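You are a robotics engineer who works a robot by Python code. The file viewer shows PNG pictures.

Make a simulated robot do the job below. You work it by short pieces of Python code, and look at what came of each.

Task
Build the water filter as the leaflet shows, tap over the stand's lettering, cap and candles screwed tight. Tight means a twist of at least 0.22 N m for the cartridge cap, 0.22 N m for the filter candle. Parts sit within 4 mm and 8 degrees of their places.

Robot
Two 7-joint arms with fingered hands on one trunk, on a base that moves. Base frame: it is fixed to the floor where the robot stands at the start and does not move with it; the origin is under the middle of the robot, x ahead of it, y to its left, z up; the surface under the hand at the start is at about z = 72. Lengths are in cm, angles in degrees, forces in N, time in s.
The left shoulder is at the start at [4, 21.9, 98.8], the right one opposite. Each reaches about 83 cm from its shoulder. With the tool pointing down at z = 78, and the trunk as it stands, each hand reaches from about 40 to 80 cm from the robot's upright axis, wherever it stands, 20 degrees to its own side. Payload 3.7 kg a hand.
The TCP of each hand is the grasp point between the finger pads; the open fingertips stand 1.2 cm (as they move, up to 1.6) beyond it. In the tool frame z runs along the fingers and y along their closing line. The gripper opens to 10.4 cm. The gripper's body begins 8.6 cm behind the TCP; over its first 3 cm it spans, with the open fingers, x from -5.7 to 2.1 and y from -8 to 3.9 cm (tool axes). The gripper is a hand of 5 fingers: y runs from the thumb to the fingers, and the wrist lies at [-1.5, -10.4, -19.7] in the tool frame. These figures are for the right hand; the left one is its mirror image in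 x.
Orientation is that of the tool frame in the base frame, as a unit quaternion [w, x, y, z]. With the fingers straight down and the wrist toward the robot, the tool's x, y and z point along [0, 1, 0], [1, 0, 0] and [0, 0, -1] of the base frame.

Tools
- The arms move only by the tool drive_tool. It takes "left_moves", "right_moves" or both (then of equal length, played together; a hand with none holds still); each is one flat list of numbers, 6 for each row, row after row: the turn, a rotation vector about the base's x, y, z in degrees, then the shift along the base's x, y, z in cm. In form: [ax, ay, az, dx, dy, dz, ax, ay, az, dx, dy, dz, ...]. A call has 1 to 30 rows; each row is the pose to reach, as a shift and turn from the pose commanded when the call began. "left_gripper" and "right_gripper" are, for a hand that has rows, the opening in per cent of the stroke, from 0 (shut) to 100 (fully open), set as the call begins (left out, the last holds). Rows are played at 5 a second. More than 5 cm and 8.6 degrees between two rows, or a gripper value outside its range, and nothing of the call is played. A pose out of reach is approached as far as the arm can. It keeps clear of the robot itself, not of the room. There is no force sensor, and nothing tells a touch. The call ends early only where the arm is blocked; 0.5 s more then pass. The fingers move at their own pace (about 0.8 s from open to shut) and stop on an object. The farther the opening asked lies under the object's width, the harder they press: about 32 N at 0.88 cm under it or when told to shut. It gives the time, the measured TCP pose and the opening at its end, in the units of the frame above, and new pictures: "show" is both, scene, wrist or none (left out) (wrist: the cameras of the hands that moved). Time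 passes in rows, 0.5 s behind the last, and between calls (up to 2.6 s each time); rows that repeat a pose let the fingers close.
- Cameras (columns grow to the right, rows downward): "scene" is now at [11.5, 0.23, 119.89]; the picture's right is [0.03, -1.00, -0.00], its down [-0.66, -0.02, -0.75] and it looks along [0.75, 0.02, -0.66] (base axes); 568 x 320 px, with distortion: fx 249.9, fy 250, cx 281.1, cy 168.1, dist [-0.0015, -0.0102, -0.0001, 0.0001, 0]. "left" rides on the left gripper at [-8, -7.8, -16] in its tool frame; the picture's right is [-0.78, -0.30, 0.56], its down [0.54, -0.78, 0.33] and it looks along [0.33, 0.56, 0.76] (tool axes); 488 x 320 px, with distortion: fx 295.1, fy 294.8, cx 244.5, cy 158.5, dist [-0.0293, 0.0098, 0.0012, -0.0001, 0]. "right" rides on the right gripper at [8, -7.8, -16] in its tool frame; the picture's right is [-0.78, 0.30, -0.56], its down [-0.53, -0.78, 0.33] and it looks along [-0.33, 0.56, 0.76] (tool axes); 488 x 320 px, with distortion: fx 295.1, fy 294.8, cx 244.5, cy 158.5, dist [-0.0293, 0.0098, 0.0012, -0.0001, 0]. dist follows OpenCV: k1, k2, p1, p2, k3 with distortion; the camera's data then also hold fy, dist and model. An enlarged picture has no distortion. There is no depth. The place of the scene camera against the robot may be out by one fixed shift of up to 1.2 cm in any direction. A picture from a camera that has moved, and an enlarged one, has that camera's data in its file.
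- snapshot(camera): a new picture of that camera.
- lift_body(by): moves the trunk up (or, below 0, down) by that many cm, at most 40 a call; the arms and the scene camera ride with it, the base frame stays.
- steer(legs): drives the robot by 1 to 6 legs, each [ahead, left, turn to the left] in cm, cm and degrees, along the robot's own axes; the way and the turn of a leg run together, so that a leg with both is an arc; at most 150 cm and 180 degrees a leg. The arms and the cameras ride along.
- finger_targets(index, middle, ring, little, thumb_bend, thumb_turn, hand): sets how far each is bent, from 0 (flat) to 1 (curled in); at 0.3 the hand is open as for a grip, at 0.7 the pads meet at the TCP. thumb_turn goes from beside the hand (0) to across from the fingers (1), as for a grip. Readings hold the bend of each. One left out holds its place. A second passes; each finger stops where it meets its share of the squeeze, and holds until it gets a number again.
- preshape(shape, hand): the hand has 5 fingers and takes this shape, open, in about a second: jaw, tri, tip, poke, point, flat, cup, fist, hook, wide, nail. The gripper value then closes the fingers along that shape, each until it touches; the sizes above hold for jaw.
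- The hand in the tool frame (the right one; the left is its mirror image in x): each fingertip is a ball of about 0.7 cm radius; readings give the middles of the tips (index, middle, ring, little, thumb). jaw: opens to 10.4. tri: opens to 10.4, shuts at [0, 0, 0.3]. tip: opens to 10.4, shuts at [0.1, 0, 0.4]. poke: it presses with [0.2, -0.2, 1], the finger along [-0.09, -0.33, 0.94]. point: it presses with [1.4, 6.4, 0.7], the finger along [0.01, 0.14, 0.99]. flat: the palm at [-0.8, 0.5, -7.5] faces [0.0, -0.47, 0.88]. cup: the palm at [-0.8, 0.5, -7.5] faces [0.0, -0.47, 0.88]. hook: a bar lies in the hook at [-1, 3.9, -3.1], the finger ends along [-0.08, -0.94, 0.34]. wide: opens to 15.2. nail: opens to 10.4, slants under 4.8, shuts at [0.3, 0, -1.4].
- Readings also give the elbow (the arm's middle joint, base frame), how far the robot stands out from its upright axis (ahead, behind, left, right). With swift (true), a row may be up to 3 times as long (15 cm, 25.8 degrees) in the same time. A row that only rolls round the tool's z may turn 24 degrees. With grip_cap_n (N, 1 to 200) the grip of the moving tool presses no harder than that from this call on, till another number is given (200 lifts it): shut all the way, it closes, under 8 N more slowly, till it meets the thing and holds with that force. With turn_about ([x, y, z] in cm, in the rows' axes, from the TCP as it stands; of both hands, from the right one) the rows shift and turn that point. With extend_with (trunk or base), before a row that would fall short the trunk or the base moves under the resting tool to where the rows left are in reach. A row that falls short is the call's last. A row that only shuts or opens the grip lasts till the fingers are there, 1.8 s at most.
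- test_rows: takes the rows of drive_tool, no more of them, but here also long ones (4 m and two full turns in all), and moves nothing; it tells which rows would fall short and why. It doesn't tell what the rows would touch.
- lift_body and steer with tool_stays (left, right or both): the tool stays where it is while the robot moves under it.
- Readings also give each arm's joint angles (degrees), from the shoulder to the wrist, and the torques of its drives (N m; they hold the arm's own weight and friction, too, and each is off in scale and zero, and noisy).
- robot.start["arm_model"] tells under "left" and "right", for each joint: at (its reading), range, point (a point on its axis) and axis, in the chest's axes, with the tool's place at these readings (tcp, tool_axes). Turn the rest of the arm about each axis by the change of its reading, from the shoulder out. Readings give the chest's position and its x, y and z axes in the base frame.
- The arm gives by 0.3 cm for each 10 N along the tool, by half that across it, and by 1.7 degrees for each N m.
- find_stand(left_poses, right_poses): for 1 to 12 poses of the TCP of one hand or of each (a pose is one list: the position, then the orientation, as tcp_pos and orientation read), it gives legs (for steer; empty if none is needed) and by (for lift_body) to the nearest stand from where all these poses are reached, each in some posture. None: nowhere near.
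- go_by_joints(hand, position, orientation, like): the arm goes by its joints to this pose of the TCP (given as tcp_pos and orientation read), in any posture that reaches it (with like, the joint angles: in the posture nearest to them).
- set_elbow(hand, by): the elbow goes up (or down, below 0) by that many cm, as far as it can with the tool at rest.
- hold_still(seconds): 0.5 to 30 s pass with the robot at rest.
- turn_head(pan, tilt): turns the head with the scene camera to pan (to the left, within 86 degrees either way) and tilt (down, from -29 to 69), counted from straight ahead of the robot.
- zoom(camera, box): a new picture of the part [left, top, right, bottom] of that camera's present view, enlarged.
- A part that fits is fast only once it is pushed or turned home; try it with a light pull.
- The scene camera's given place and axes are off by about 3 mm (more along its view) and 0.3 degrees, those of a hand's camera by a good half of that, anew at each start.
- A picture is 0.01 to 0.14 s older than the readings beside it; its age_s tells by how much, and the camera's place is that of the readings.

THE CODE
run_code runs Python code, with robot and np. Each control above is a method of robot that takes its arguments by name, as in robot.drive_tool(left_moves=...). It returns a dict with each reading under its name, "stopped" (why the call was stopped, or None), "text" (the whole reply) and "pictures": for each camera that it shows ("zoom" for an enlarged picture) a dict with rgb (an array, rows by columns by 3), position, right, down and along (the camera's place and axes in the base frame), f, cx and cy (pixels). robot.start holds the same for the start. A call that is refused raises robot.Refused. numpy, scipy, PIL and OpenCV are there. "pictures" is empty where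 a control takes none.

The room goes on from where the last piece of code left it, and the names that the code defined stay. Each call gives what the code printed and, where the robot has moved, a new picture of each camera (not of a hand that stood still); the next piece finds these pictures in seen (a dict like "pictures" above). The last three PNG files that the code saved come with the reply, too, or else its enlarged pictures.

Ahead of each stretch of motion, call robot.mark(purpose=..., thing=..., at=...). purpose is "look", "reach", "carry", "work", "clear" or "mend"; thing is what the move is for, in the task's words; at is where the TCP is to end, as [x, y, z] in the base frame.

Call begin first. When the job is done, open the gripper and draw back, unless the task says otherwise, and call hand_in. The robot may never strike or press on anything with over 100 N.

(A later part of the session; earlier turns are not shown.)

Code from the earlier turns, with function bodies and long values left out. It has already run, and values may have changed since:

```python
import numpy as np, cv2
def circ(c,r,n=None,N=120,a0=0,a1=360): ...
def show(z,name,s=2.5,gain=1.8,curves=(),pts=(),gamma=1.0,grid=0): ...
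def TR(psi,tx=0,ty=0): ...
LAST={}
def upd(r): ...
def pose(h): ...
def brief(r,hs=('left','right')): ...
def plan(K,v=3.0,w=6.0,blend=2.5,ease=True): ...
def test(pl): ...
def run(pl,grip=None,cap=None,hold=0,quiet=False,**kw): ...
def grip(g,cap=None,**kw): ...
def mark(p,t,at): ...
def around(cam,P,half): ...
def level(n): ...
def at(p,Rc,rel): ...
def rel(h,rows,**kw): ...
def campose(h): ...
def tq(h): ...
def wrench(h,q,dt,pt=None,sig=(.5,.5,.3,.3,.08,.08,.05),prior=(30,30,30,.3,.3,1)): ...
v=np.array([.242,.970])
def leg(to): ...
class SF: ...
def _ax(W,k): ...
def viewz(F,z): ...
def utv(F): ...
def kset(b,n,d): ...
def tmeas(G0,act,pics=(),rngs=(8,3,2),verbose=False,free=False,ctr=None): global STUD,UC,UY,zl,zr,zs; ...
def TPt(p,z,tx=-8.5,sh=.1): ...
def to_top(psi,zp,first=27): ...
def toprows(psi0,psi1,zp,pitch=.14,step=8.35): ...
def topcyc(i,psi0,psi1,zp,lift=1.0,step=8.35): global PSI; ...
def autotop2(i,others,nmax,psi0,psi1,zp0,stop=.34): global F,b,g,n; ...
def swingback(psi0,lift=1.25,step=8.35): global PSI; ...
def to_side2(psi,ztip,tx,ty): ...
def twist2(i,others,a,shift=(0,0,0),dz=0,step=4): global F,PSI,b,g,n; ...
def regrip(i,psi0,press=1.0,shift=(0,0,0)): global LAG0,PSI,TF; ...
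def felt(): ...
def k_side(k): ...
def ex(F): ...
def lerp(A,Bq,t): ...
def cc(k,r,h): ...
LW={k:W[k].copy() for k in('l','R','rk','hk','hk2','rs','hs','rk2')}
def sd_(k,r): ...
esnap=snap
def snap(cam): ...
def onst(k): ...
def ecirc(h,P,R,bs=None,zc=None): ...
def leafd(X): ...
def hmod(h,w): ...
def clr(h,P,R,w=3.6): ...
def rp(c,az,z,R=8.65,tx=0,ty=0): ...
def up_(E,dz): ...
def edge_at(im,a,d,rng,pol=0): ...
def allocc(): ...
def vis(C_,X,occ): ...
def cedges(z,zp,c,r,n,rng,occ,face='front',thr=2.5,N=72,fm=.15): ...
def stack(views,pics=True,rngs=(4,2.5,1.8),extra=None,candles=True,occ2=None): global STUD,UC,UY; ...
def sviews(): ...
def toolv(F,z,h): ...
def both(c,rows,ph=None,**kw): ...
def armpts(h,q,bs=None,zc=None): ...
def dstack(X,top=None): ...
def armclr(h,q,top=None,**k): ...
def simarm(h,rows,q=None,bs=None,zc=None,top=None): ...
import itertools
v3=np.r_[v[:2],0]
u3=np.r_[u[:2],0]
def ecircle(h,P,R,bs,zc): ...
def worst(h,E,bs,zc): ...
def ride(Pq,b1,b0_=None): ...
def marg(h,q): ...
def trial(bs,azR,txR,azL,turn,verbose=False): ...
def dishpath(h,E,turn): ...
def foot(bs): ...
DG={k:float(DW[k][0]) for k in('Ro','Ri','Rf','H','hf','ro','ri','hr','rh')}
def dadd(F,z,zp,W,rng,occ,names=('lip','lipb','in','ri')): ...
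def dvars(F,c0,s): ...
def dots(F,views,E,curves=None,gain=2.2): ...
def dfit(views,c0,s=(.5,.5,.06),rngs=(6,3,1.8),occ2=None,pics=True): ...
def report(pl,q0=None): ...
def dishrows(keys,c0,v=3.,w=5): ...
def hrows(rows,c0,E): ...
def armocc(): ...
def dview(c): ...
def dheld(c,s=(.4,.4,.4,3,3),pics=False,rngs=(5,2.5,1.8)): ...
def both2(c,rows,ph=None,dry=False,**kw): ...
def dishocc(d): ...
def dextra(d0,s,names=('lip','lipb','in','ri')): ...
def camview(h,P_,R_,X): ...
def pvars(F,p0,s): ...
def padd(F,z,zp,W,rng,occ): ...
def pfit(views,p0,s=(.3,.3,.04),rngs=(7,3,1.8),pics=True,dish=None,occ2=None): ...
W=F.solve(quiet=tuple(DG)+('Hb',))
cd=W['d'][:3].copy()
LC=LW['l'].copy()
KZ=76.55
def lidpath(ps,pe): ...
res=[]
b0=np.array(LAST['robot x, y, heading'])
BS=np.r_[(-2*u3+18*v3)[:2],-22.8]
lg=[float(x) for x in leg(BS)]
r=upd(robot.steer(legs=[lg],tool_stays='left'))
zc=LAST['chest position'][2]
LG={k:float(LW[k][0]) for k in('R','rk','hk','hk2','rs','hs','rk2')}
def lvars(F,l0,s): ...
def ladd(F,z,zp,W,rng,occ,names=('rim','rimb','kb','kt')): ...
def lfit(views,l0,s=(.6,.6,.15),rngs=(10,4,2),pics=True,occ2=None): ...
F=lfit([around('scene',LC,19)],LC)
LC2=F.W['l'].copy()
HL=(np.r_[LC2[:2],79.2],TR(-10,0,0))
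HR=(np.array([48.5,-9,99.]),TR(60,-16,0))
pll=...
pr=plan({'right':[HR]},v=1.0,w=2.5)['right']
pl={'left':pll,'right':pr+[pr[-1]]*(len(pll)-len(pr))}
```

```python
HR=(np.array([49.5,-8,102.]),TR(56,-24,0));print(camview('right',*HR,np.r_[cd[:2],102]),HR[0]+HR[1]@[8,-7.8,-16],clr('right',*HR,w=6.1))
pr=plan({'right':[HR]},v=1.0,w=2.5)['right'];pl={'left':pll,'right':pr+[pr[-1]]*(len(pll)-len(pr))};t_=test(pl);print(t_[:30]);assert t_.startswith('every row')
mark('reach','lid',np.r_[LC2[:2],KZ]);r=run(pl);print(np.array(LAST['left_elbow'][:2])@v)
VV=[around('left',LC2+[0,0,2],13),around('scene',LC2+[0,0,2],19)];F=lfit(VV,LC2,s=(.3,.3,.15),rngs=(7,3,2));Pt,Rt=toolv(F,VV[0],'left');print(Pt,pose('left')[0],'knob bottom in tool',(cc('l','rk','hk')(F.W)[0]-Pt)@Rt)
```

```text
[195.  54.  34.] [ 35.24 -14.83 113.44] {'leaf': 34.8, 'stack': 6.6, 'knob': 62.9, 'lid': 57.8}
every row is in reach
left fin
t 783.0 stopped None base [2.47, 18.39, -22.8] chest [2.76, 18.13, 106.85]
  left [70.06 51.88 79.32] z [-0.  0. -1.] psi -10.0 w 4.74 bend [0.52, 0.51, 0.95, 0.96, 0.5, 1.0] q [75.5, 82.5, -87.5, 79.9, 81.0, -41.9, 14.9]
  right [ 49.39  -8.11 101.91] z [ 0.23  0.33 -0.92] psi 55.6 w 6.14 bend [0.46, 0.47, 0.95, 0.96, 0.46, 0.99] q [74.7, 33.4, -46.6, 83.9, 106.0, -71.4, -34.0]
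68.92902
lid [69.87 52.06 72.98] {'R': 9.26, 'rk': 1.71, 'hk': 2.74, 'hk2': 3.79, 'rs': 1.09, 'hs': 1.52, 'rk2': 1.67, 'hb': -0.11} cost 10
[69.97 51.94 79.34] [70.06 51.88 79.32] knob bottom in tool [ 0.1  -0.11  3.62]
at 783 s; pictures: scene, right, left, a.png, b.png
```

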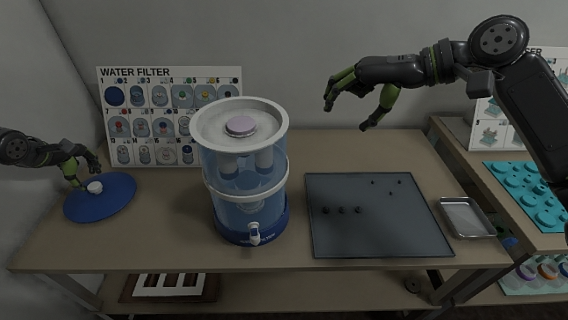

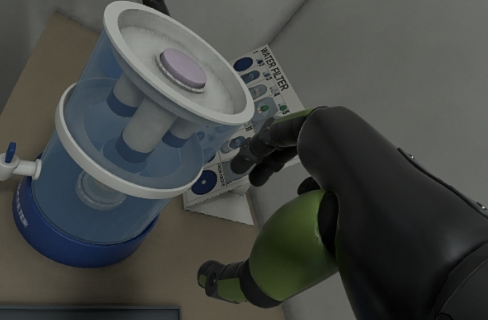

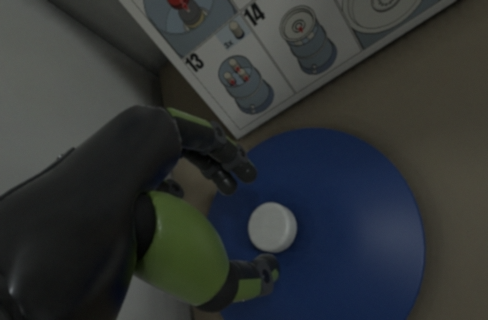

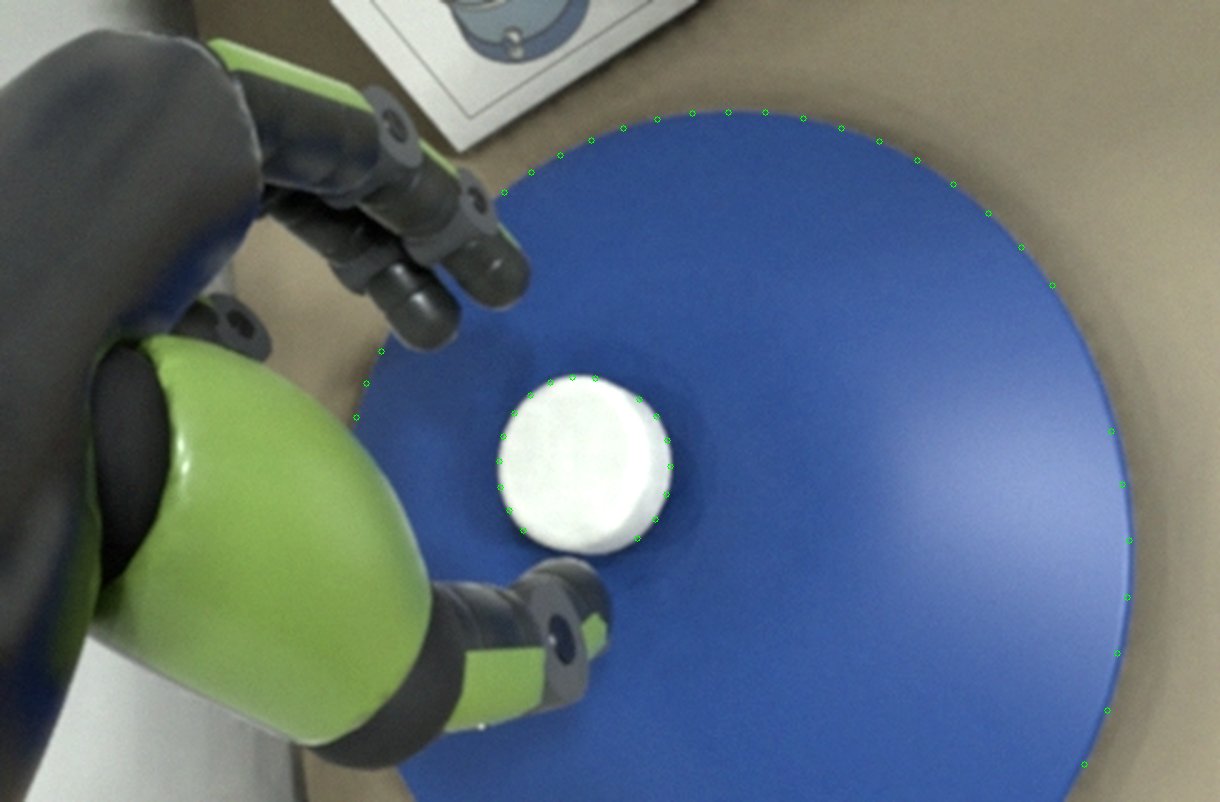

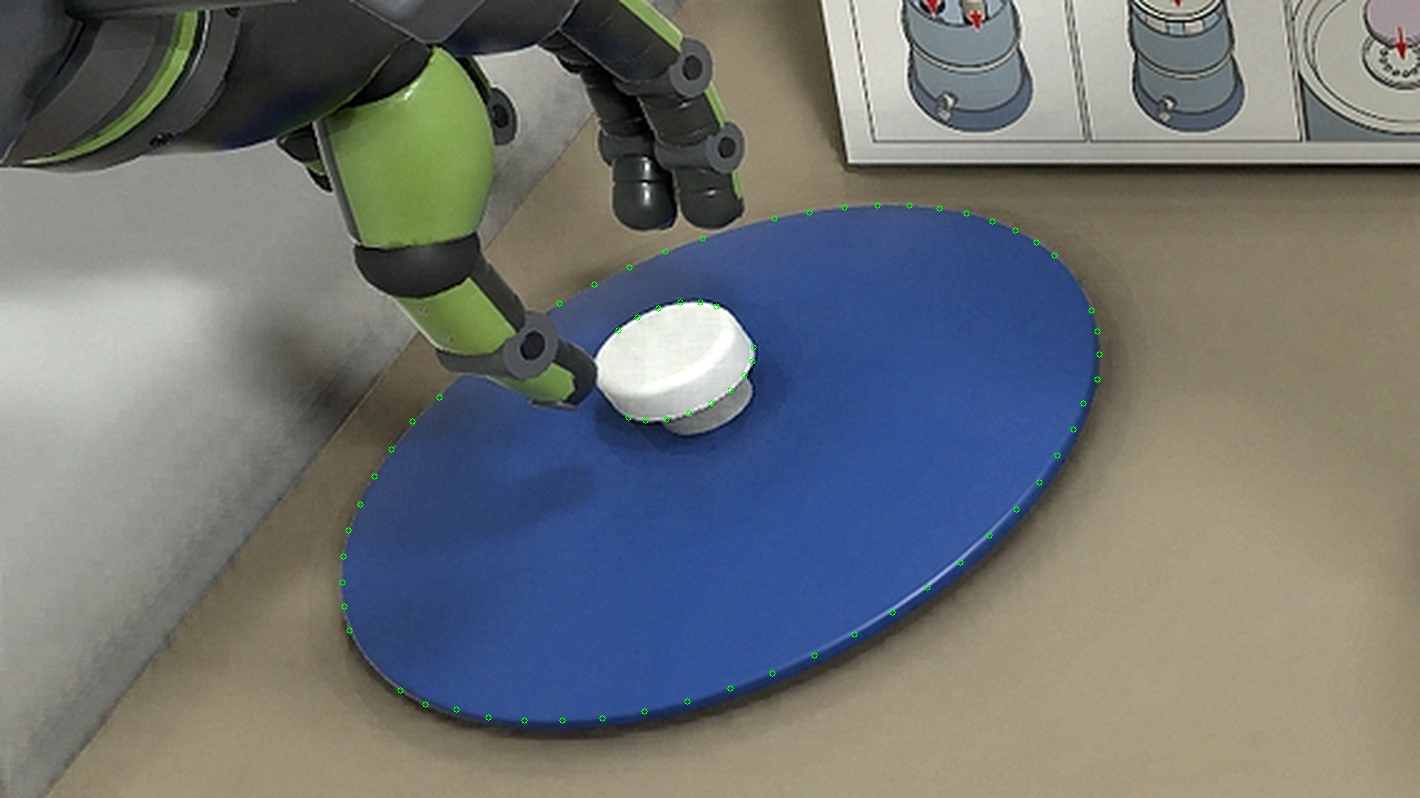

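```python
LC=F.W['l'].copy();mv=Rt@np.array([.08,-.14,2.82]);mark('reach','lid',Pt+mv)
rel('left',[mv*[.6,.6,.12],mv*[1,1,.45],mv*[1,1,.85],mv])
grip({'left':20},cap=18);print(LAST['left_fingertips'],LAST['left_gripper_width']);assert 2.2<LAST['left_gripper_width']<3.5
mark('carry','lid',Pt+mv+[0,0,3]);rel('left',[[0,0,.3],[0,0,1.2],[0,0,2.3],[0,0,3]])
l0=LC+[0,0,2.95];VV=[around('left',l0+[0,0,1],13),around('scene',l0+[0,0,1],19)]
F=lfit(VV,np.r_[l0,0,0],s=(.4,.4,.3,3,3),rngs=(7,3,2));Pt,Rt=toolv(F,VV[0],'left');l_rel=(F.W['l'][:3]-Pt)@Rt;l_n=_ax(F.W,'l')[1]@Rt;print(l_rel,l_n)
```

```text
t 784.1 stopped None base [2.47, 18.39, -22.8] chest [2.77, 18.13, 106.85]
  left [69.94 52.24 76.54] z [-0.  0. -1.] psi -10.0 w 4.74 bend [0.52, 0.51, 0.95, 0.96, 0.5, 1.0] q [72.0, 81.3, -88.8, 78.1, 81.3, -37.2, 15.0]
  tq [7.77, 6.52, 4.57, -0.31, 0.01, 1.03, 0.01] tips [[-0.94, 3.04, 0.37], [0.84, 3.17, 0.47], [2.4, -0.68, -5.47], [3.56, -0.72, -6.23], [0.0, -3.25, 0.28]]
t 785.4 stopped None base [2.47, 18.39, -22.8] chest [2.77, 18.13, 106.85]
  left [69.94 52.21 76.55] z [ 0.  0. -1.] psi -10.1 w 2.49 bend [0.6, 0.62, 0.99, 1.0, 0.59, 1.0] q [72.0, 81.3, -88.8, 78.1, 81.2, -37.1, 15.1]
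[[-0.92, 1.86, 0.4], [0.9, 1.72, 0.41], [2.51, -0.71, -6.1], [3.58, -0.66, -6.72], [-0.04, -2.17, 0.36]] 2.49
t 786.6 stopped None base [2.47, 18.39, -22.8] chest [2.77, 18.14, 106.85]
  left [69.85 52.26 79.52] z [ 0.  0. -1.] psi -10.1 w 2.45 bend [0.6, 0.61, 1.0, 1.0, 0.59, 1.0] q [74.5, 83.0, -86.3, 80.2, 81.1, -42.1, 14.5]
  tq [8.2, 6.55, 4.45, 0.34, -0.08, 0.95, 0.07] tips [[-1.0, 1.89, 0.4], [0.92, 1.85, 0.43], [2.48, -0.43, -6.57], [3.66, -0.52, -7.1], [-0.04, -2.17, 0.36]]
lid [69.7  52.26 75.88  0.45 -0.87] {'R': 9.3, 'rk': 1.71, 'hk': 2.8, 'hk2': 3.86, 'rs': 1.09, 'hs': 1.52, 'rk2': 1.68, 'hb': -0.27} cost 10
[-0.02 -0.07  3.55] [-0.01  0.01 -1.  ]
at 787 s; pictures: scene, left, a.png, b.png
```

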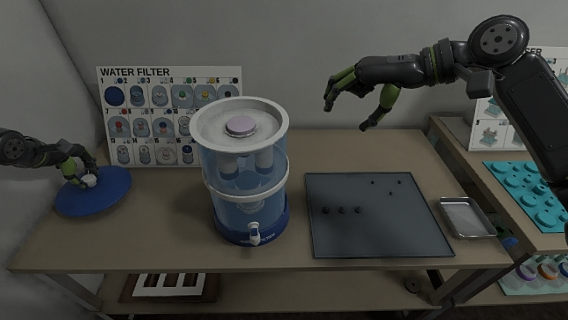

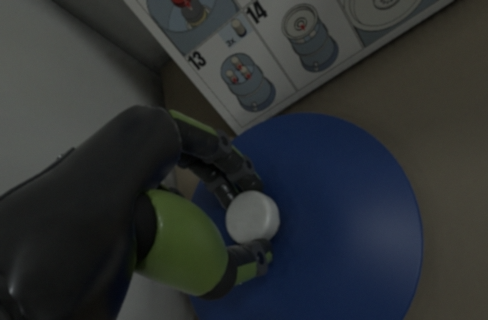

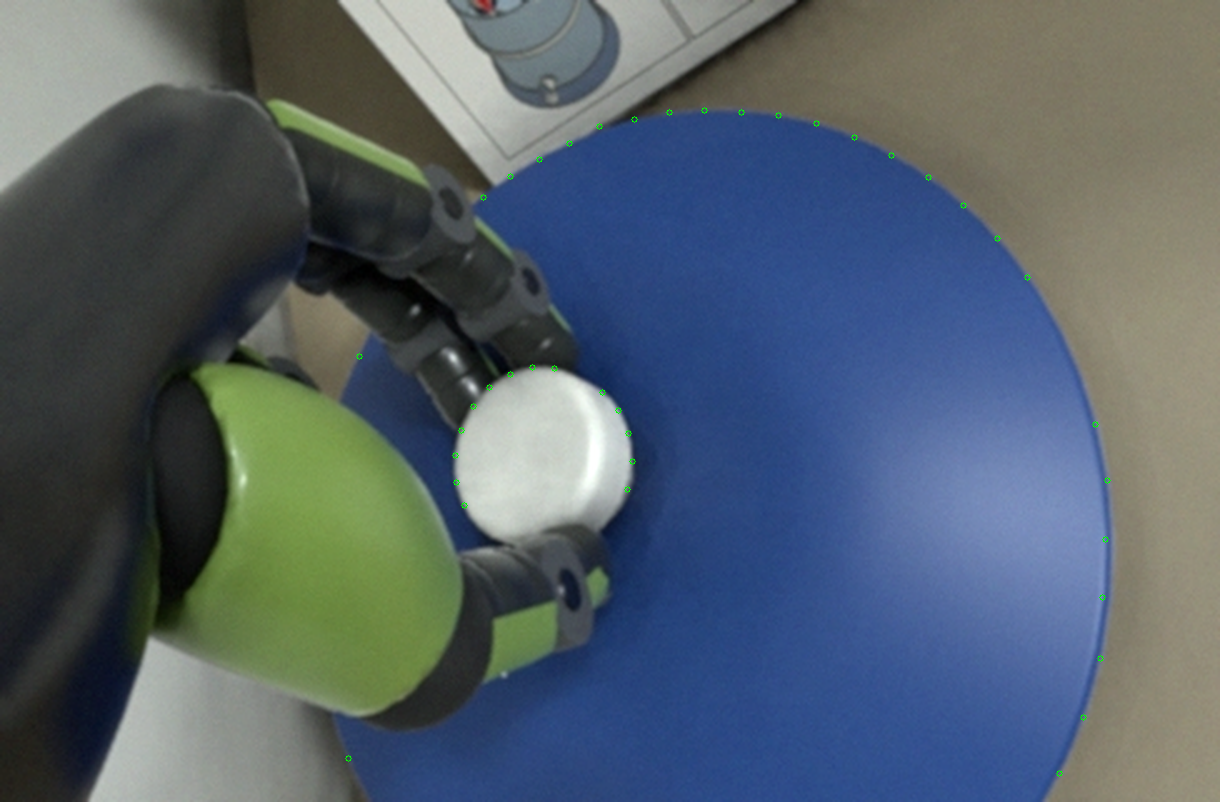

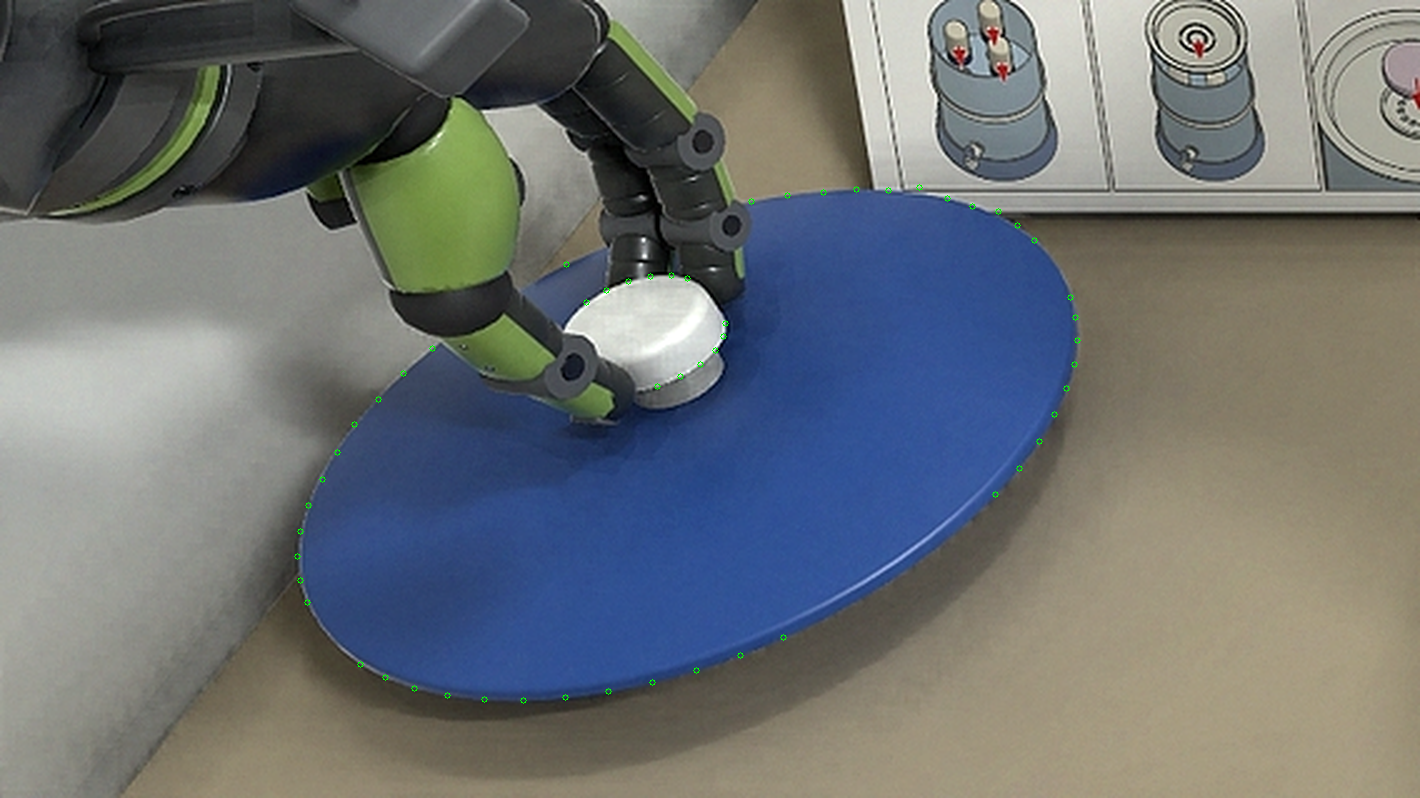

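```python
def lR(ps): R0=TR(ps,0,0);return level(R0@l_n)@R0
ZL=cd[2]+2.17
K={'left':[at([68.5,50,84],lR(-10),l_rel),at([65,41,97],lR(-20),l_rel),at([61,31,104.8],lR(-35),l_rel),at([56,17,105.2],lR(-55),l_rel),at([*cd[:2],104.3],lR(-62),l_rel),at([*cd[:2],103.2],lR(-62),l_rel)]}
pl=plan(K,v=3.0,w=5,blend=2.5);print(len(pl['left']),test(pl)[:30]);report(pl)
Xs=[np.vstack([circ(p+q@l_rel-[0,0,.3],9.3),circ(p+q@l_rel-[0,0,.9],8.)]) for p,q in pl['left']]
print('lid-stack',[round(float(dstack(X,101.35).min()),1) for X in Xs],'leaf %.1f'%min(leafd(X).min() for X in Xs))
Pr,Rr=pose('right');Sr=hmod('right',6.1);Xr=Pr+Sr[:,:3]@Rr.T;print('right hand %.1f'%min((np.linalg.norm(X[:,None]-Xr[None],axis=2)-Sr[:,3]).min() for X in Xs))
```

```text
23 every row is in reach
left fin
left arm-stack [35, 34, 34, 33, 32, 31, 30, 29, 29, 28, 28, 28, 27, 27, 27, 26, 25, 24, 23, 23, 22, 21, 21] worst 13.6 | v [70, 70, 70, 70, 70, 70, 70, 69, 69, 68, 68, 67, 66, 65, 65, 63, 62, 61, 60, 58, 57, 56, 56] worst 69.8 | marg [60, 61, 58, 56, 54, 51, 47, 43, 39, 36, 33, 30, 28, 27, 26, 27, 27, 28, 29, 30, 31, 32, 32] err 0.01
   hand-stack [22, 22, 21, 20, 20, 19, 18, 19, 19, 19, 17, 15, 13, 11, 10, 8, 7, 6, 6, 6, 6, 5, 4] {'leaf': 29.8, 'stack': 4.5, 'knob': 48.9, 'lid': 45.5}
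lid-stack [24.9, 24.4, 23.6, 22.5, 21.0, 19.3, 17.6, 15.8, 14.0, 12.0, 9.8, 7.4, 5.1, 3.5, 2.8, 2.7, 2.8, 2.8, 2.8, 2.6, 2.0, 1.3, 1.0] leaf 4.8
right hand 6.6
at 787 s; pictures: scene
```

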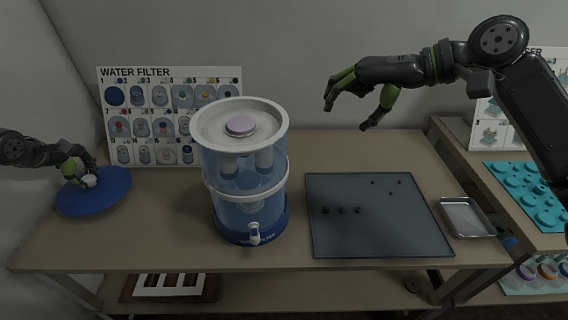

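```python
VV=[around('scene',np.r_[cd[:2]-[1,0],89],34),around('right',np.r_[cd[:2],90],26)]
F=stack(VV,candles=True,extra=dextra(np.r_[cd,0,0],(.4,.4,.2,1,1),('lip','in')),occ2=dishocc(cd),rngs=(5,3,1.8));W=F.W;print('dish',W['d'],'dish-stand',W['d'][:3]-W['s'],'dish-upper',W['d'][:3]-W['ut'])
```

```text
stand [53.76 11.61 72.08] ring-stand [-0.02  0.08 16.42] upper-stand [ 0.07  0.09 16.83] upper-ring z 0.42 yaw 117.9 cost 16
dish [53.73 11.8  99.22 -0.03 -0.09] dish-stand [-0.03  0.19 27.14] dish-upper [-0.1  0.1 10.3]
at 787 s; pictures: a.png, b.png
```

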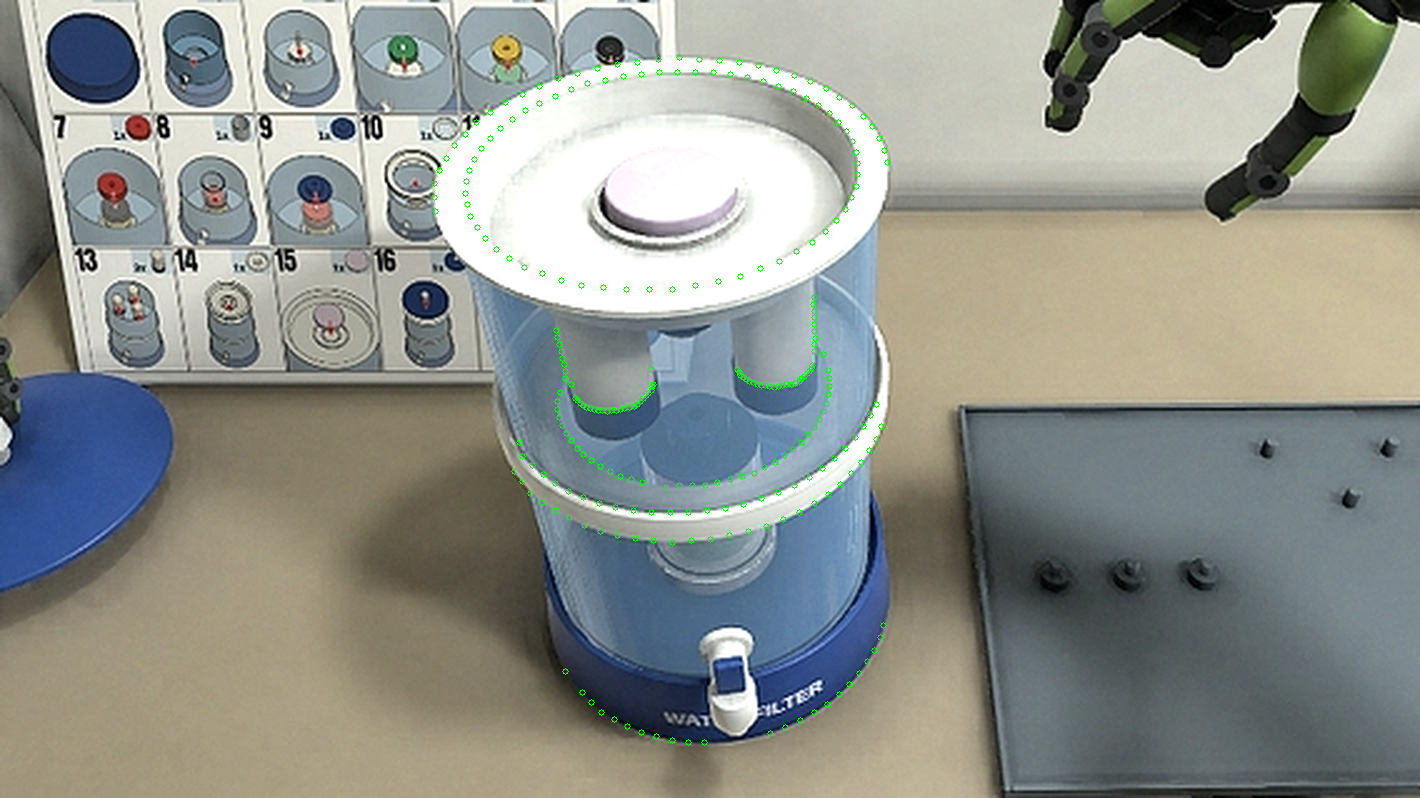

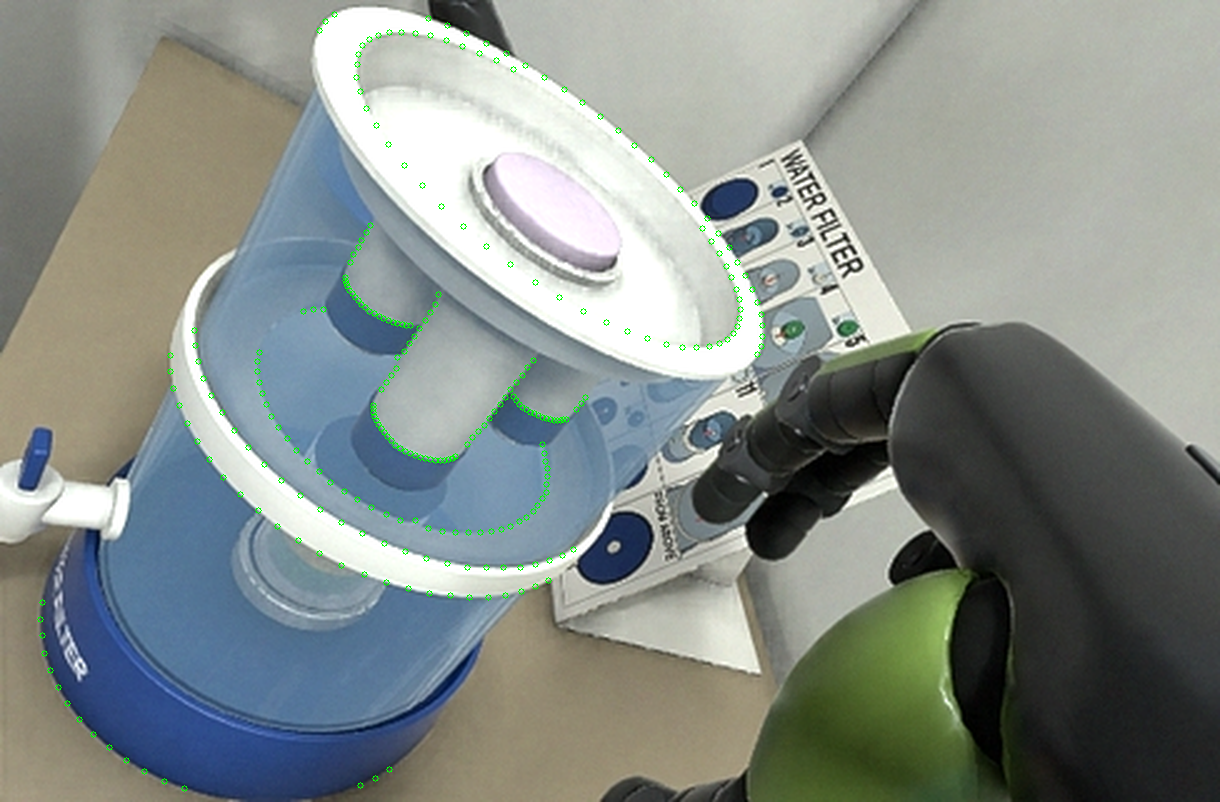

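```python
cd=W['d'][:3].copy();Dref=W['d'].copy()
K={'left':[at([68.5,50,84],lR(-10),l_rel),at([65,41,97],lR(-20),l_rel),at([61,31,104.9],lR(-35),l_rel),at([56,17,105.3],lR(-55),l_rel),at([*cd[:2],104.4],lR(-62),l_rel),at([*cd[:2],103.3],lR(-62),l_rel)]}
pl=plan(K,v=3.0,w=5,blend=2.5);mark('carry','lid',at([*cd[:2],101.7],lR(-62),l_rel)[0]);r=run(pl)
Pt,Rt=campose('left');l0=Pt+Rt@l_rel;print(l0,LAST['left_gripper_width'])
VV=[around('scene',np.r_[cd[:2],102],17),around('right',np.r_[cd[:2],101],14),around('left',np.r_[cd[:2],102],14)]
for z,nm in zip(VV,'abc'): show(z,nm+'.png',gain=2.2,curves=[circ(l0,9.3,Rt@l_n),circ(cd+[0,0,2.17],9.24)])
```

```text
t 792.3 stopped None base [2.47, 18.39, -22.8] chest [2.7, 17.88, 106.66]
  left [ 53.74  11.82 106.74] z [-0.02 -0.01 -1.  ] psi -61.8 w 2.45 bend [0.61, 0.62, 1.0, 1.0, 0.61, 1.0] q [101.6, 44.5, -67.9, 97.6, 92.9, -82.6, 17.6]
[ 53.62  11.69 103.17] 2.45
at 792 s; pictures: scene, left, a.png, b.png, c.png
```

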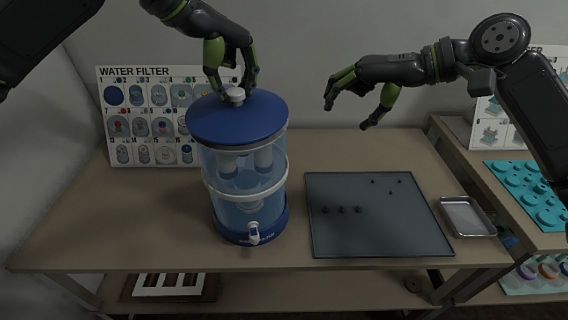

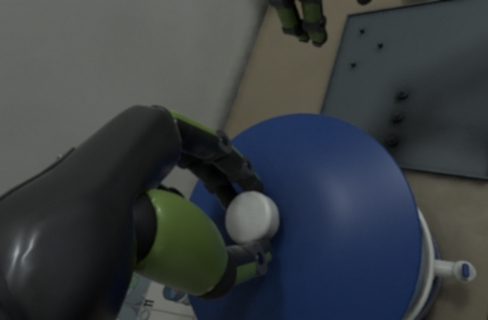

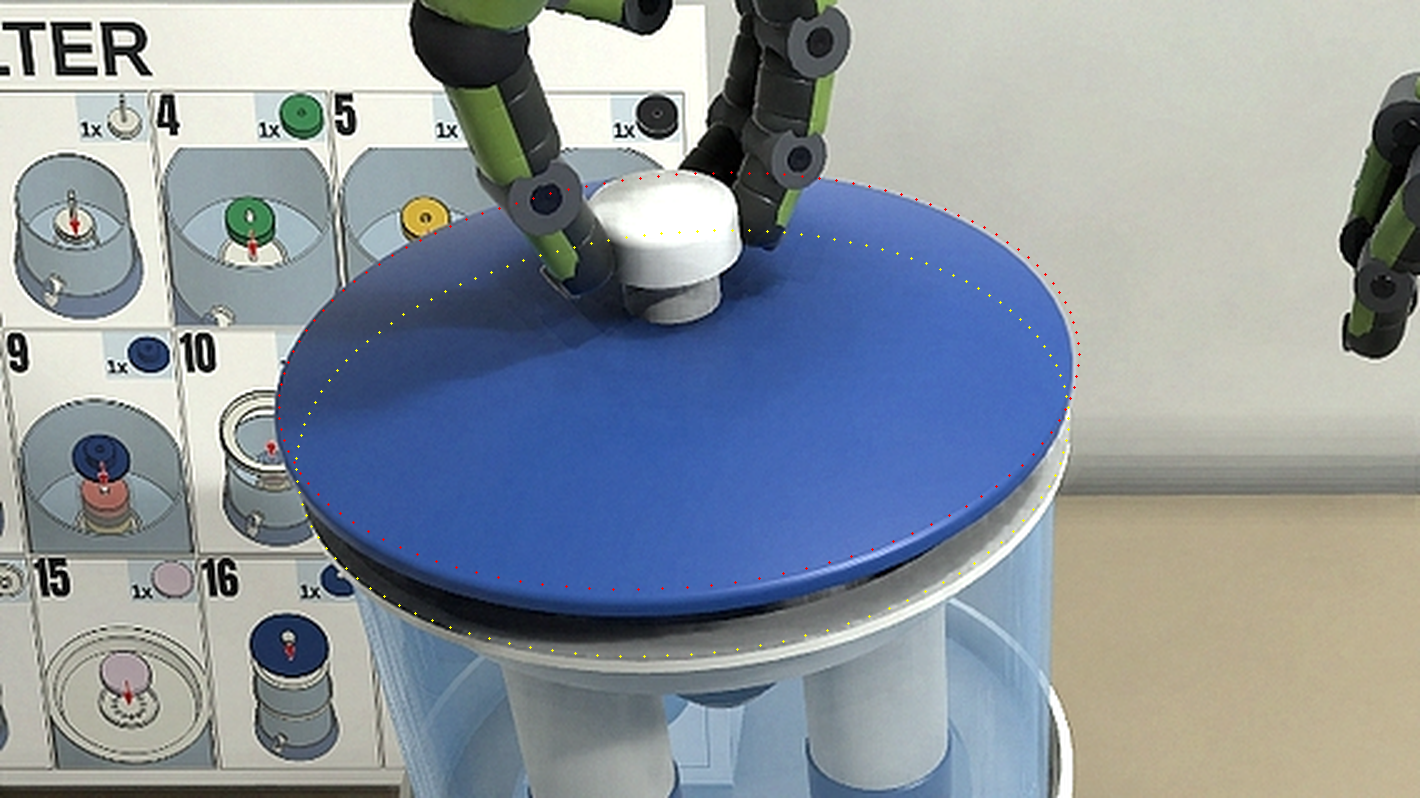

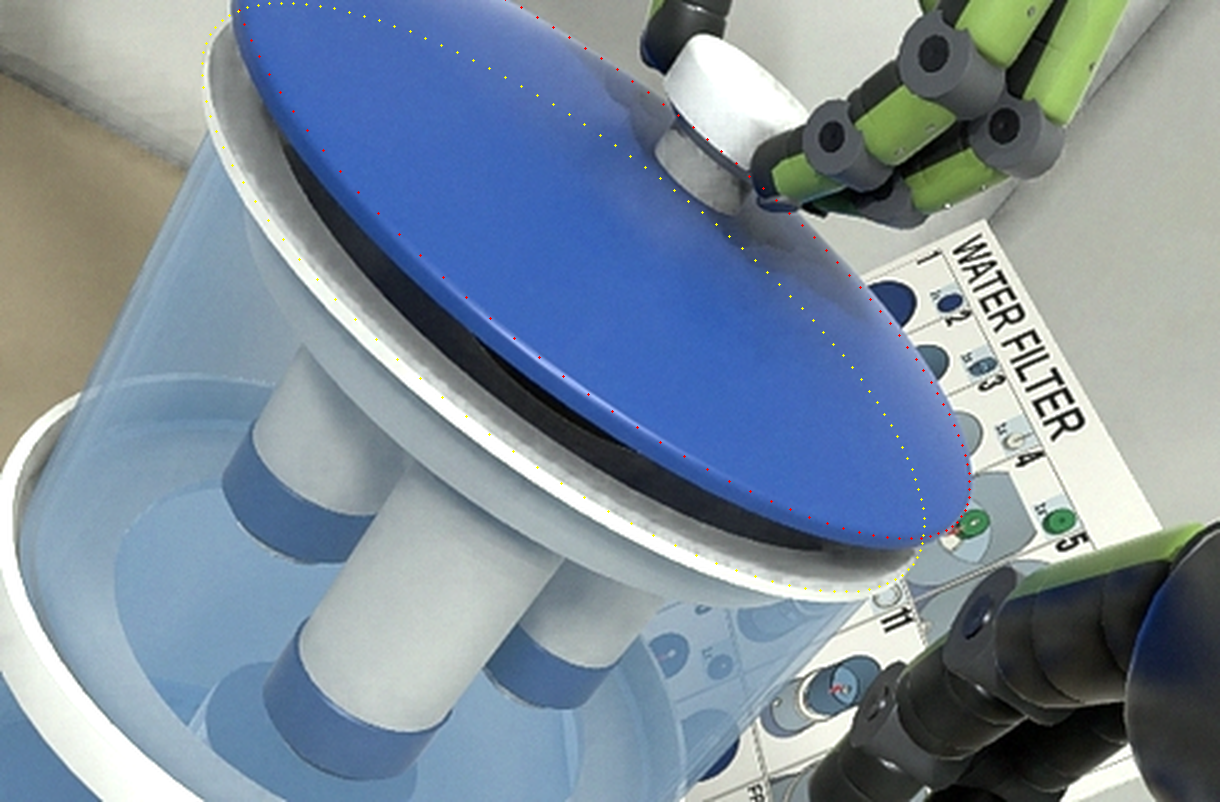

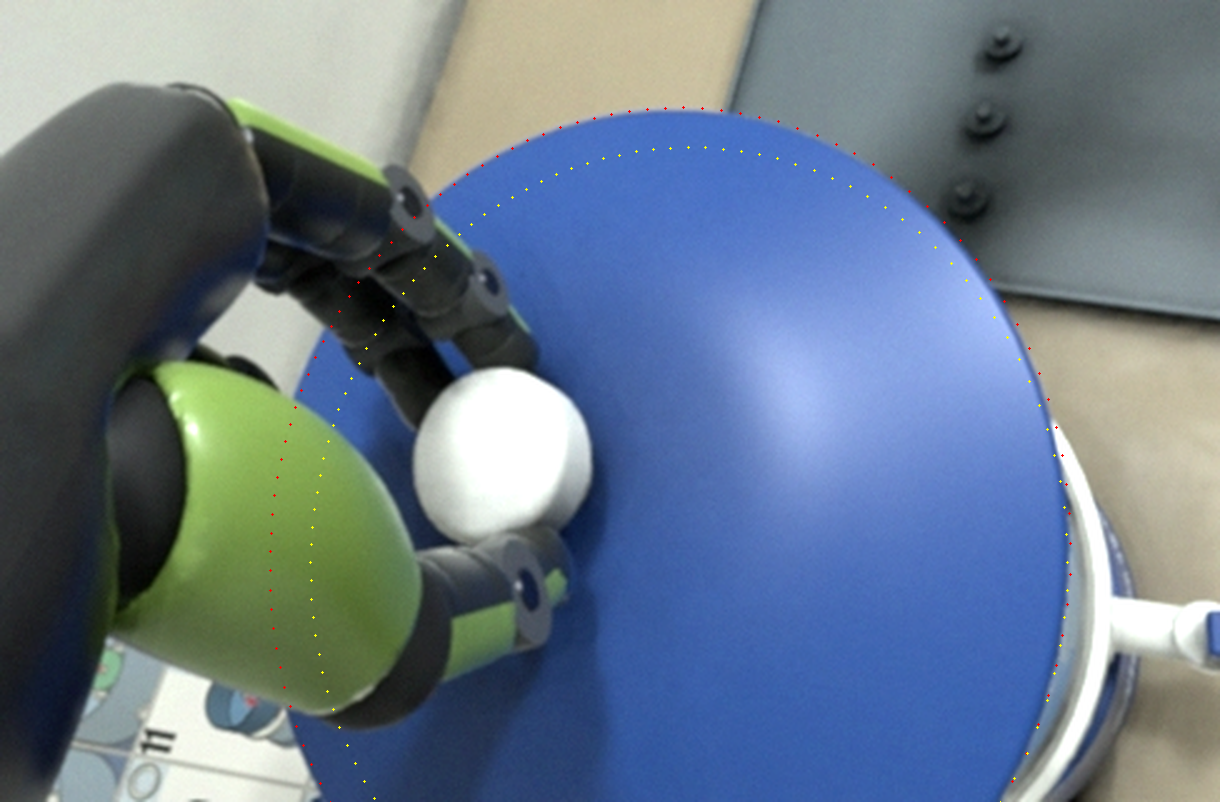

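```python
F=lfit(VV,np.r_[l0,0,0],s=(.4,.4,.3,2,2),rngs=(6,3,2),pics=False)
dvars(F,cd,(.3,.3,.15));F.V=getattr(F,'V',None)
F.var('Hu',1.85,.08)
A=esnap(VV[0],[(330,560),(400,613),(500,652),(620,671),(740,667),(860,637),(960,588),(1030,522),(1066,460)],2);F.add(VV[0],'ci',A,cc('d','Ro','Hu'),name='lipu',sig=.7)
B=esnap(VV[1],[(205,110),(235,185),(300,275),(380,358),(480,440),(600,520),(700,570),(800,597),(870,598)],2);F.add(VV[1],'ci',B,cc('d','Ro','Hu'),name='lipu',sig=.7)
C2=esnap(VV[1],[(300,190),(370,275),(450,355),(550,432),(650,490),(750,533),(820,549)],2);F.add(VV[1],'ci',C2,cc('d','Ri','H'),name='in',sig=.7)
D2=esnap(VV[1],[(222,22),(208,50),(203,85)],2);F.add(VV[1],'ci',D2,cc('d','Ro','H'),name='lip',sig=.9)
W=F.solve(quiet=tuple(DG)+tuple(LG));f=lambda W:W['d'][:3]+[0,0,W['H'][0]]-W['l'][:3];print('lip top - lid',f(W),F.sdof(f))
for z,nm,pp in((VV[0],'a',A),(VV[1],'b',np.vstack([B,C2,D2]))):
    show(viewz(F,z),nm+'.png',gain=2.2,curves=[circ(*cc('l','R','hb')(W)),circ(*cc('d','Ro','Hu')(W)),circ(*cc('d','Ri','H')(W))])
```

```text
lid [ 53.7   11.8  103.11  -0.64   0.06] {'R': 9.29, 'rk': 1.69, 'hk': 2.77, 'hk2': 3.89, 'rs': 1.09, 'hs': 1.52, 'rk2': 1.66, 'hb': -0.33} cost 15
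cost 21.0 n 180
  l [ 53.76  11.82 103.05  -0.63   0.07] +- [0.09 0.08 0.08 0.17 0.11]
  hb [-0.34] +- [0.05]
  d [53.71 11.7  99.23] +- [0.09 0.08 0.08]
  Hb [1.96] +- [0.06]
  Hu [1.86] +- [0.03]
  worst [(1.1, 'scene', 'lipu'), (0.9, 'left', 'rimb'), (0.7, 'right', 'rim'), (0.6, 'right', 'kt'), (0.4, 'scene', 'rimb')]
lip top - lid [-0.04 -0.12 -1.66] [0.04 0.03 0.04]
at 792 s; pictures: a.png, b.png
```

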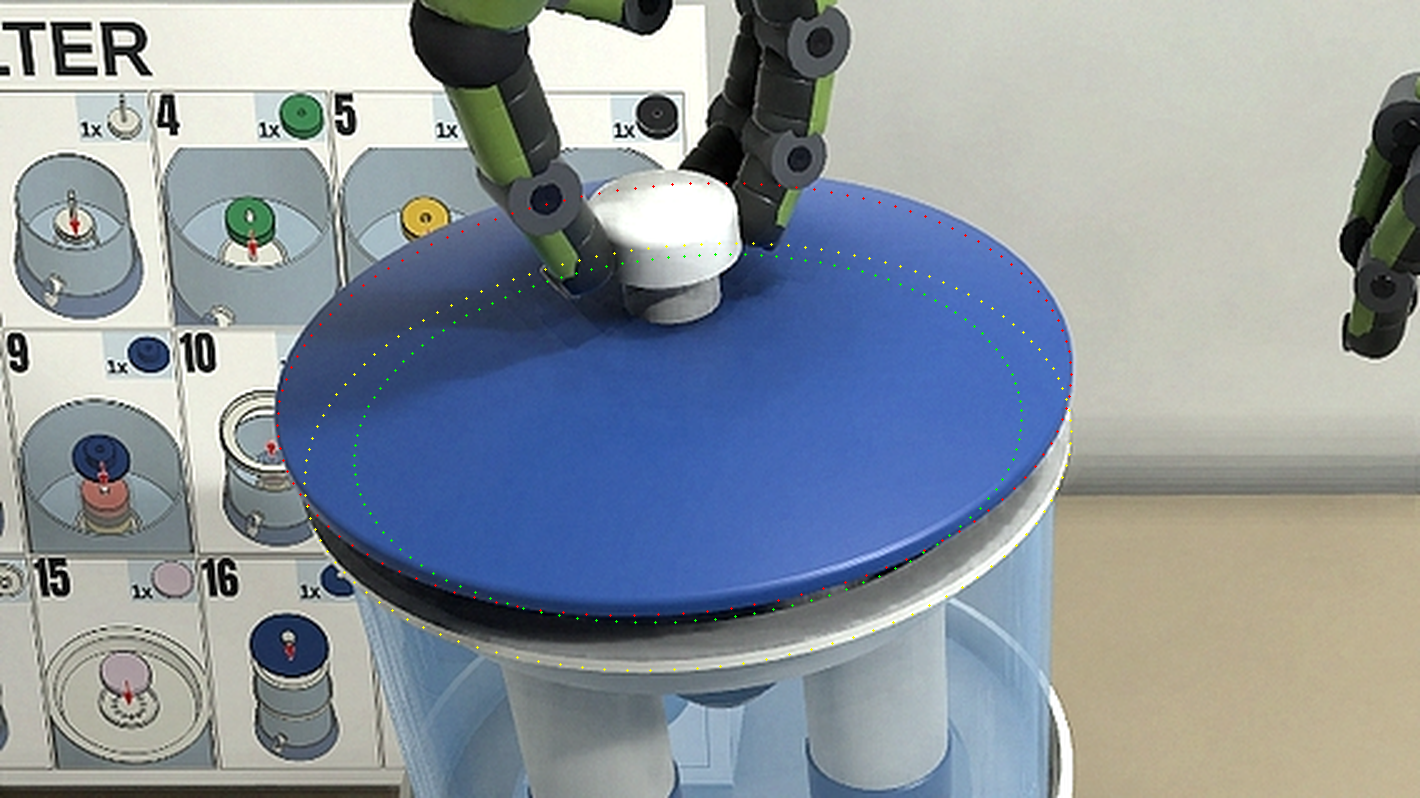

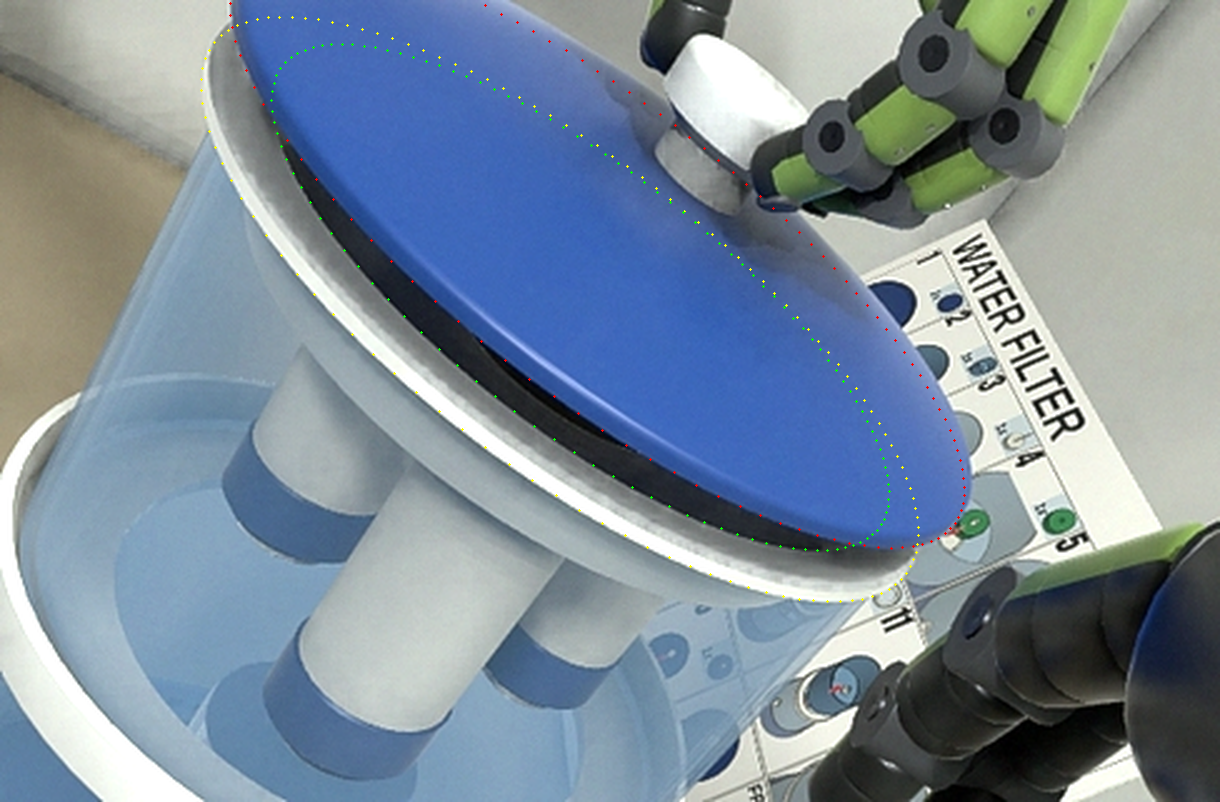

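```python
dx=np.array([-.03,-.15,0]);T0=np.array(tq('left'));Pt,Rt=campose('left');mark('carry','lid',Pt+dx-[0,0,1.35])
rel('left',[[0,.3,0,*(dx*.7-[0,0,.12])],[0,.5,0,*(dx-[0,0,.45])],[0,.5,0,*(dx-[0,0,.85])],[0,.5,0,*(dx-[0,0,1.2])],[0,.5,0,*(dx-[0,0,1.42])]])
print('wrench',np.round(wrench('left',LAST['left_joint angles'],np.array(tq('left'))-T0,pt=(0,0,.37))[0],1))
def lidcheck(pics=True,cams=('scene','right','left')):
    V=[around(c,np.r_[cd[:2],101.5],{'scene':17}.get(c,14)) for c in cams];F=lfit(V,np.r_[cd[:2],cd[2]+2.5,0,0],s=(.4,.4,.3,2,2),rngs=(5,3,2),pics=False);dvars(F,cd,(.3,.3,.15));F.var('Hu',1.86,.02);W=dict(F.W);W.update({'d':cd,'Hu':np.array([1.86]),**{k:np.array([x]) for k,x in DG.items()}})
    for z in V[:2]:
        q=cedges(z,viewz(F,z),*cc('d','Ro','Hu')(W),2.2,allocc(),'front',N=60,fm=.25);F.add(z,'ci',q,cc('d','Ro','Hu'),sig=1.,name='lipu',sc=1)
    W=F.solve(quiet=tuple(DG)+tuple(LG)+('Hb','Hu'));print('lid underside - lip top',W['l'][:3]+[0,0,W['hb'][0]]-W['d'][:3]-[0,0,W['H'][0]])
    if pics:
        for z,nm in zip(V[:2],'ab'): show(z,nm+'.png',gain=2.2)
    return F
F=lidcheck()
```

```text
t 793.6 stopped None base [2.47, 18.39, -22.8] chest [2.7, 17.87, 106.66]
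  left [ 53.89  11.39 105.41] z [-0.02 -0.01 -1.  ] psi -62.1 w 2.45 bend [0.61, 0.62, 1.0, 1.0, 0.59, 1.0] q [100.0, 44.7, -68.2, 98.6, 91.9, -81.3, 17.5]
  tq [12.13, -0.29, 4.76, -0.56, -0.16, 1.09, -0.04] tips [[-0.98, 1.82, 0.38], [0.8, 1.8, 0.34], [2.48, -0.43, -6.57], [3.66, -0.52, -7.1], [0.08, -2.14, 0.3]]
wrench [-0.1  1.  -0.8 -0.4 -0.1 -0.1]
lid [ 53.76  11.56 101.69  -0.24   0.02] {'R': 9.31, 'rk': 1.7, 'hk': 2.79, 'hk2': 3.92, 'rs': 1.09, 'hs': 1.52, 'rk2': 1.66, 'hb': -0.31} cost 15
cost 25.1 n 183
  l [ 53.76  11.57 101.68  -0.22   0.  ] +- [0.09 0.08 0.08 0.16 0.12]
  hb [-0.31] +- [0.05]
  d [53.71 11.75 99.28] +- [0.1  0.08 0.09]
  worst [(0.9, 'right', 'rim'), (0.9, 'right', 'lipu'), (0.7, 'scene', 'lipu'), (0.7, 'scene', 'kt'), (0.6, 'right', 'kt')]
lid underside - lip top [ 0.05 -0.18 -0.07]
at 794 s; pictures: scene, left, a.png, b.png
```

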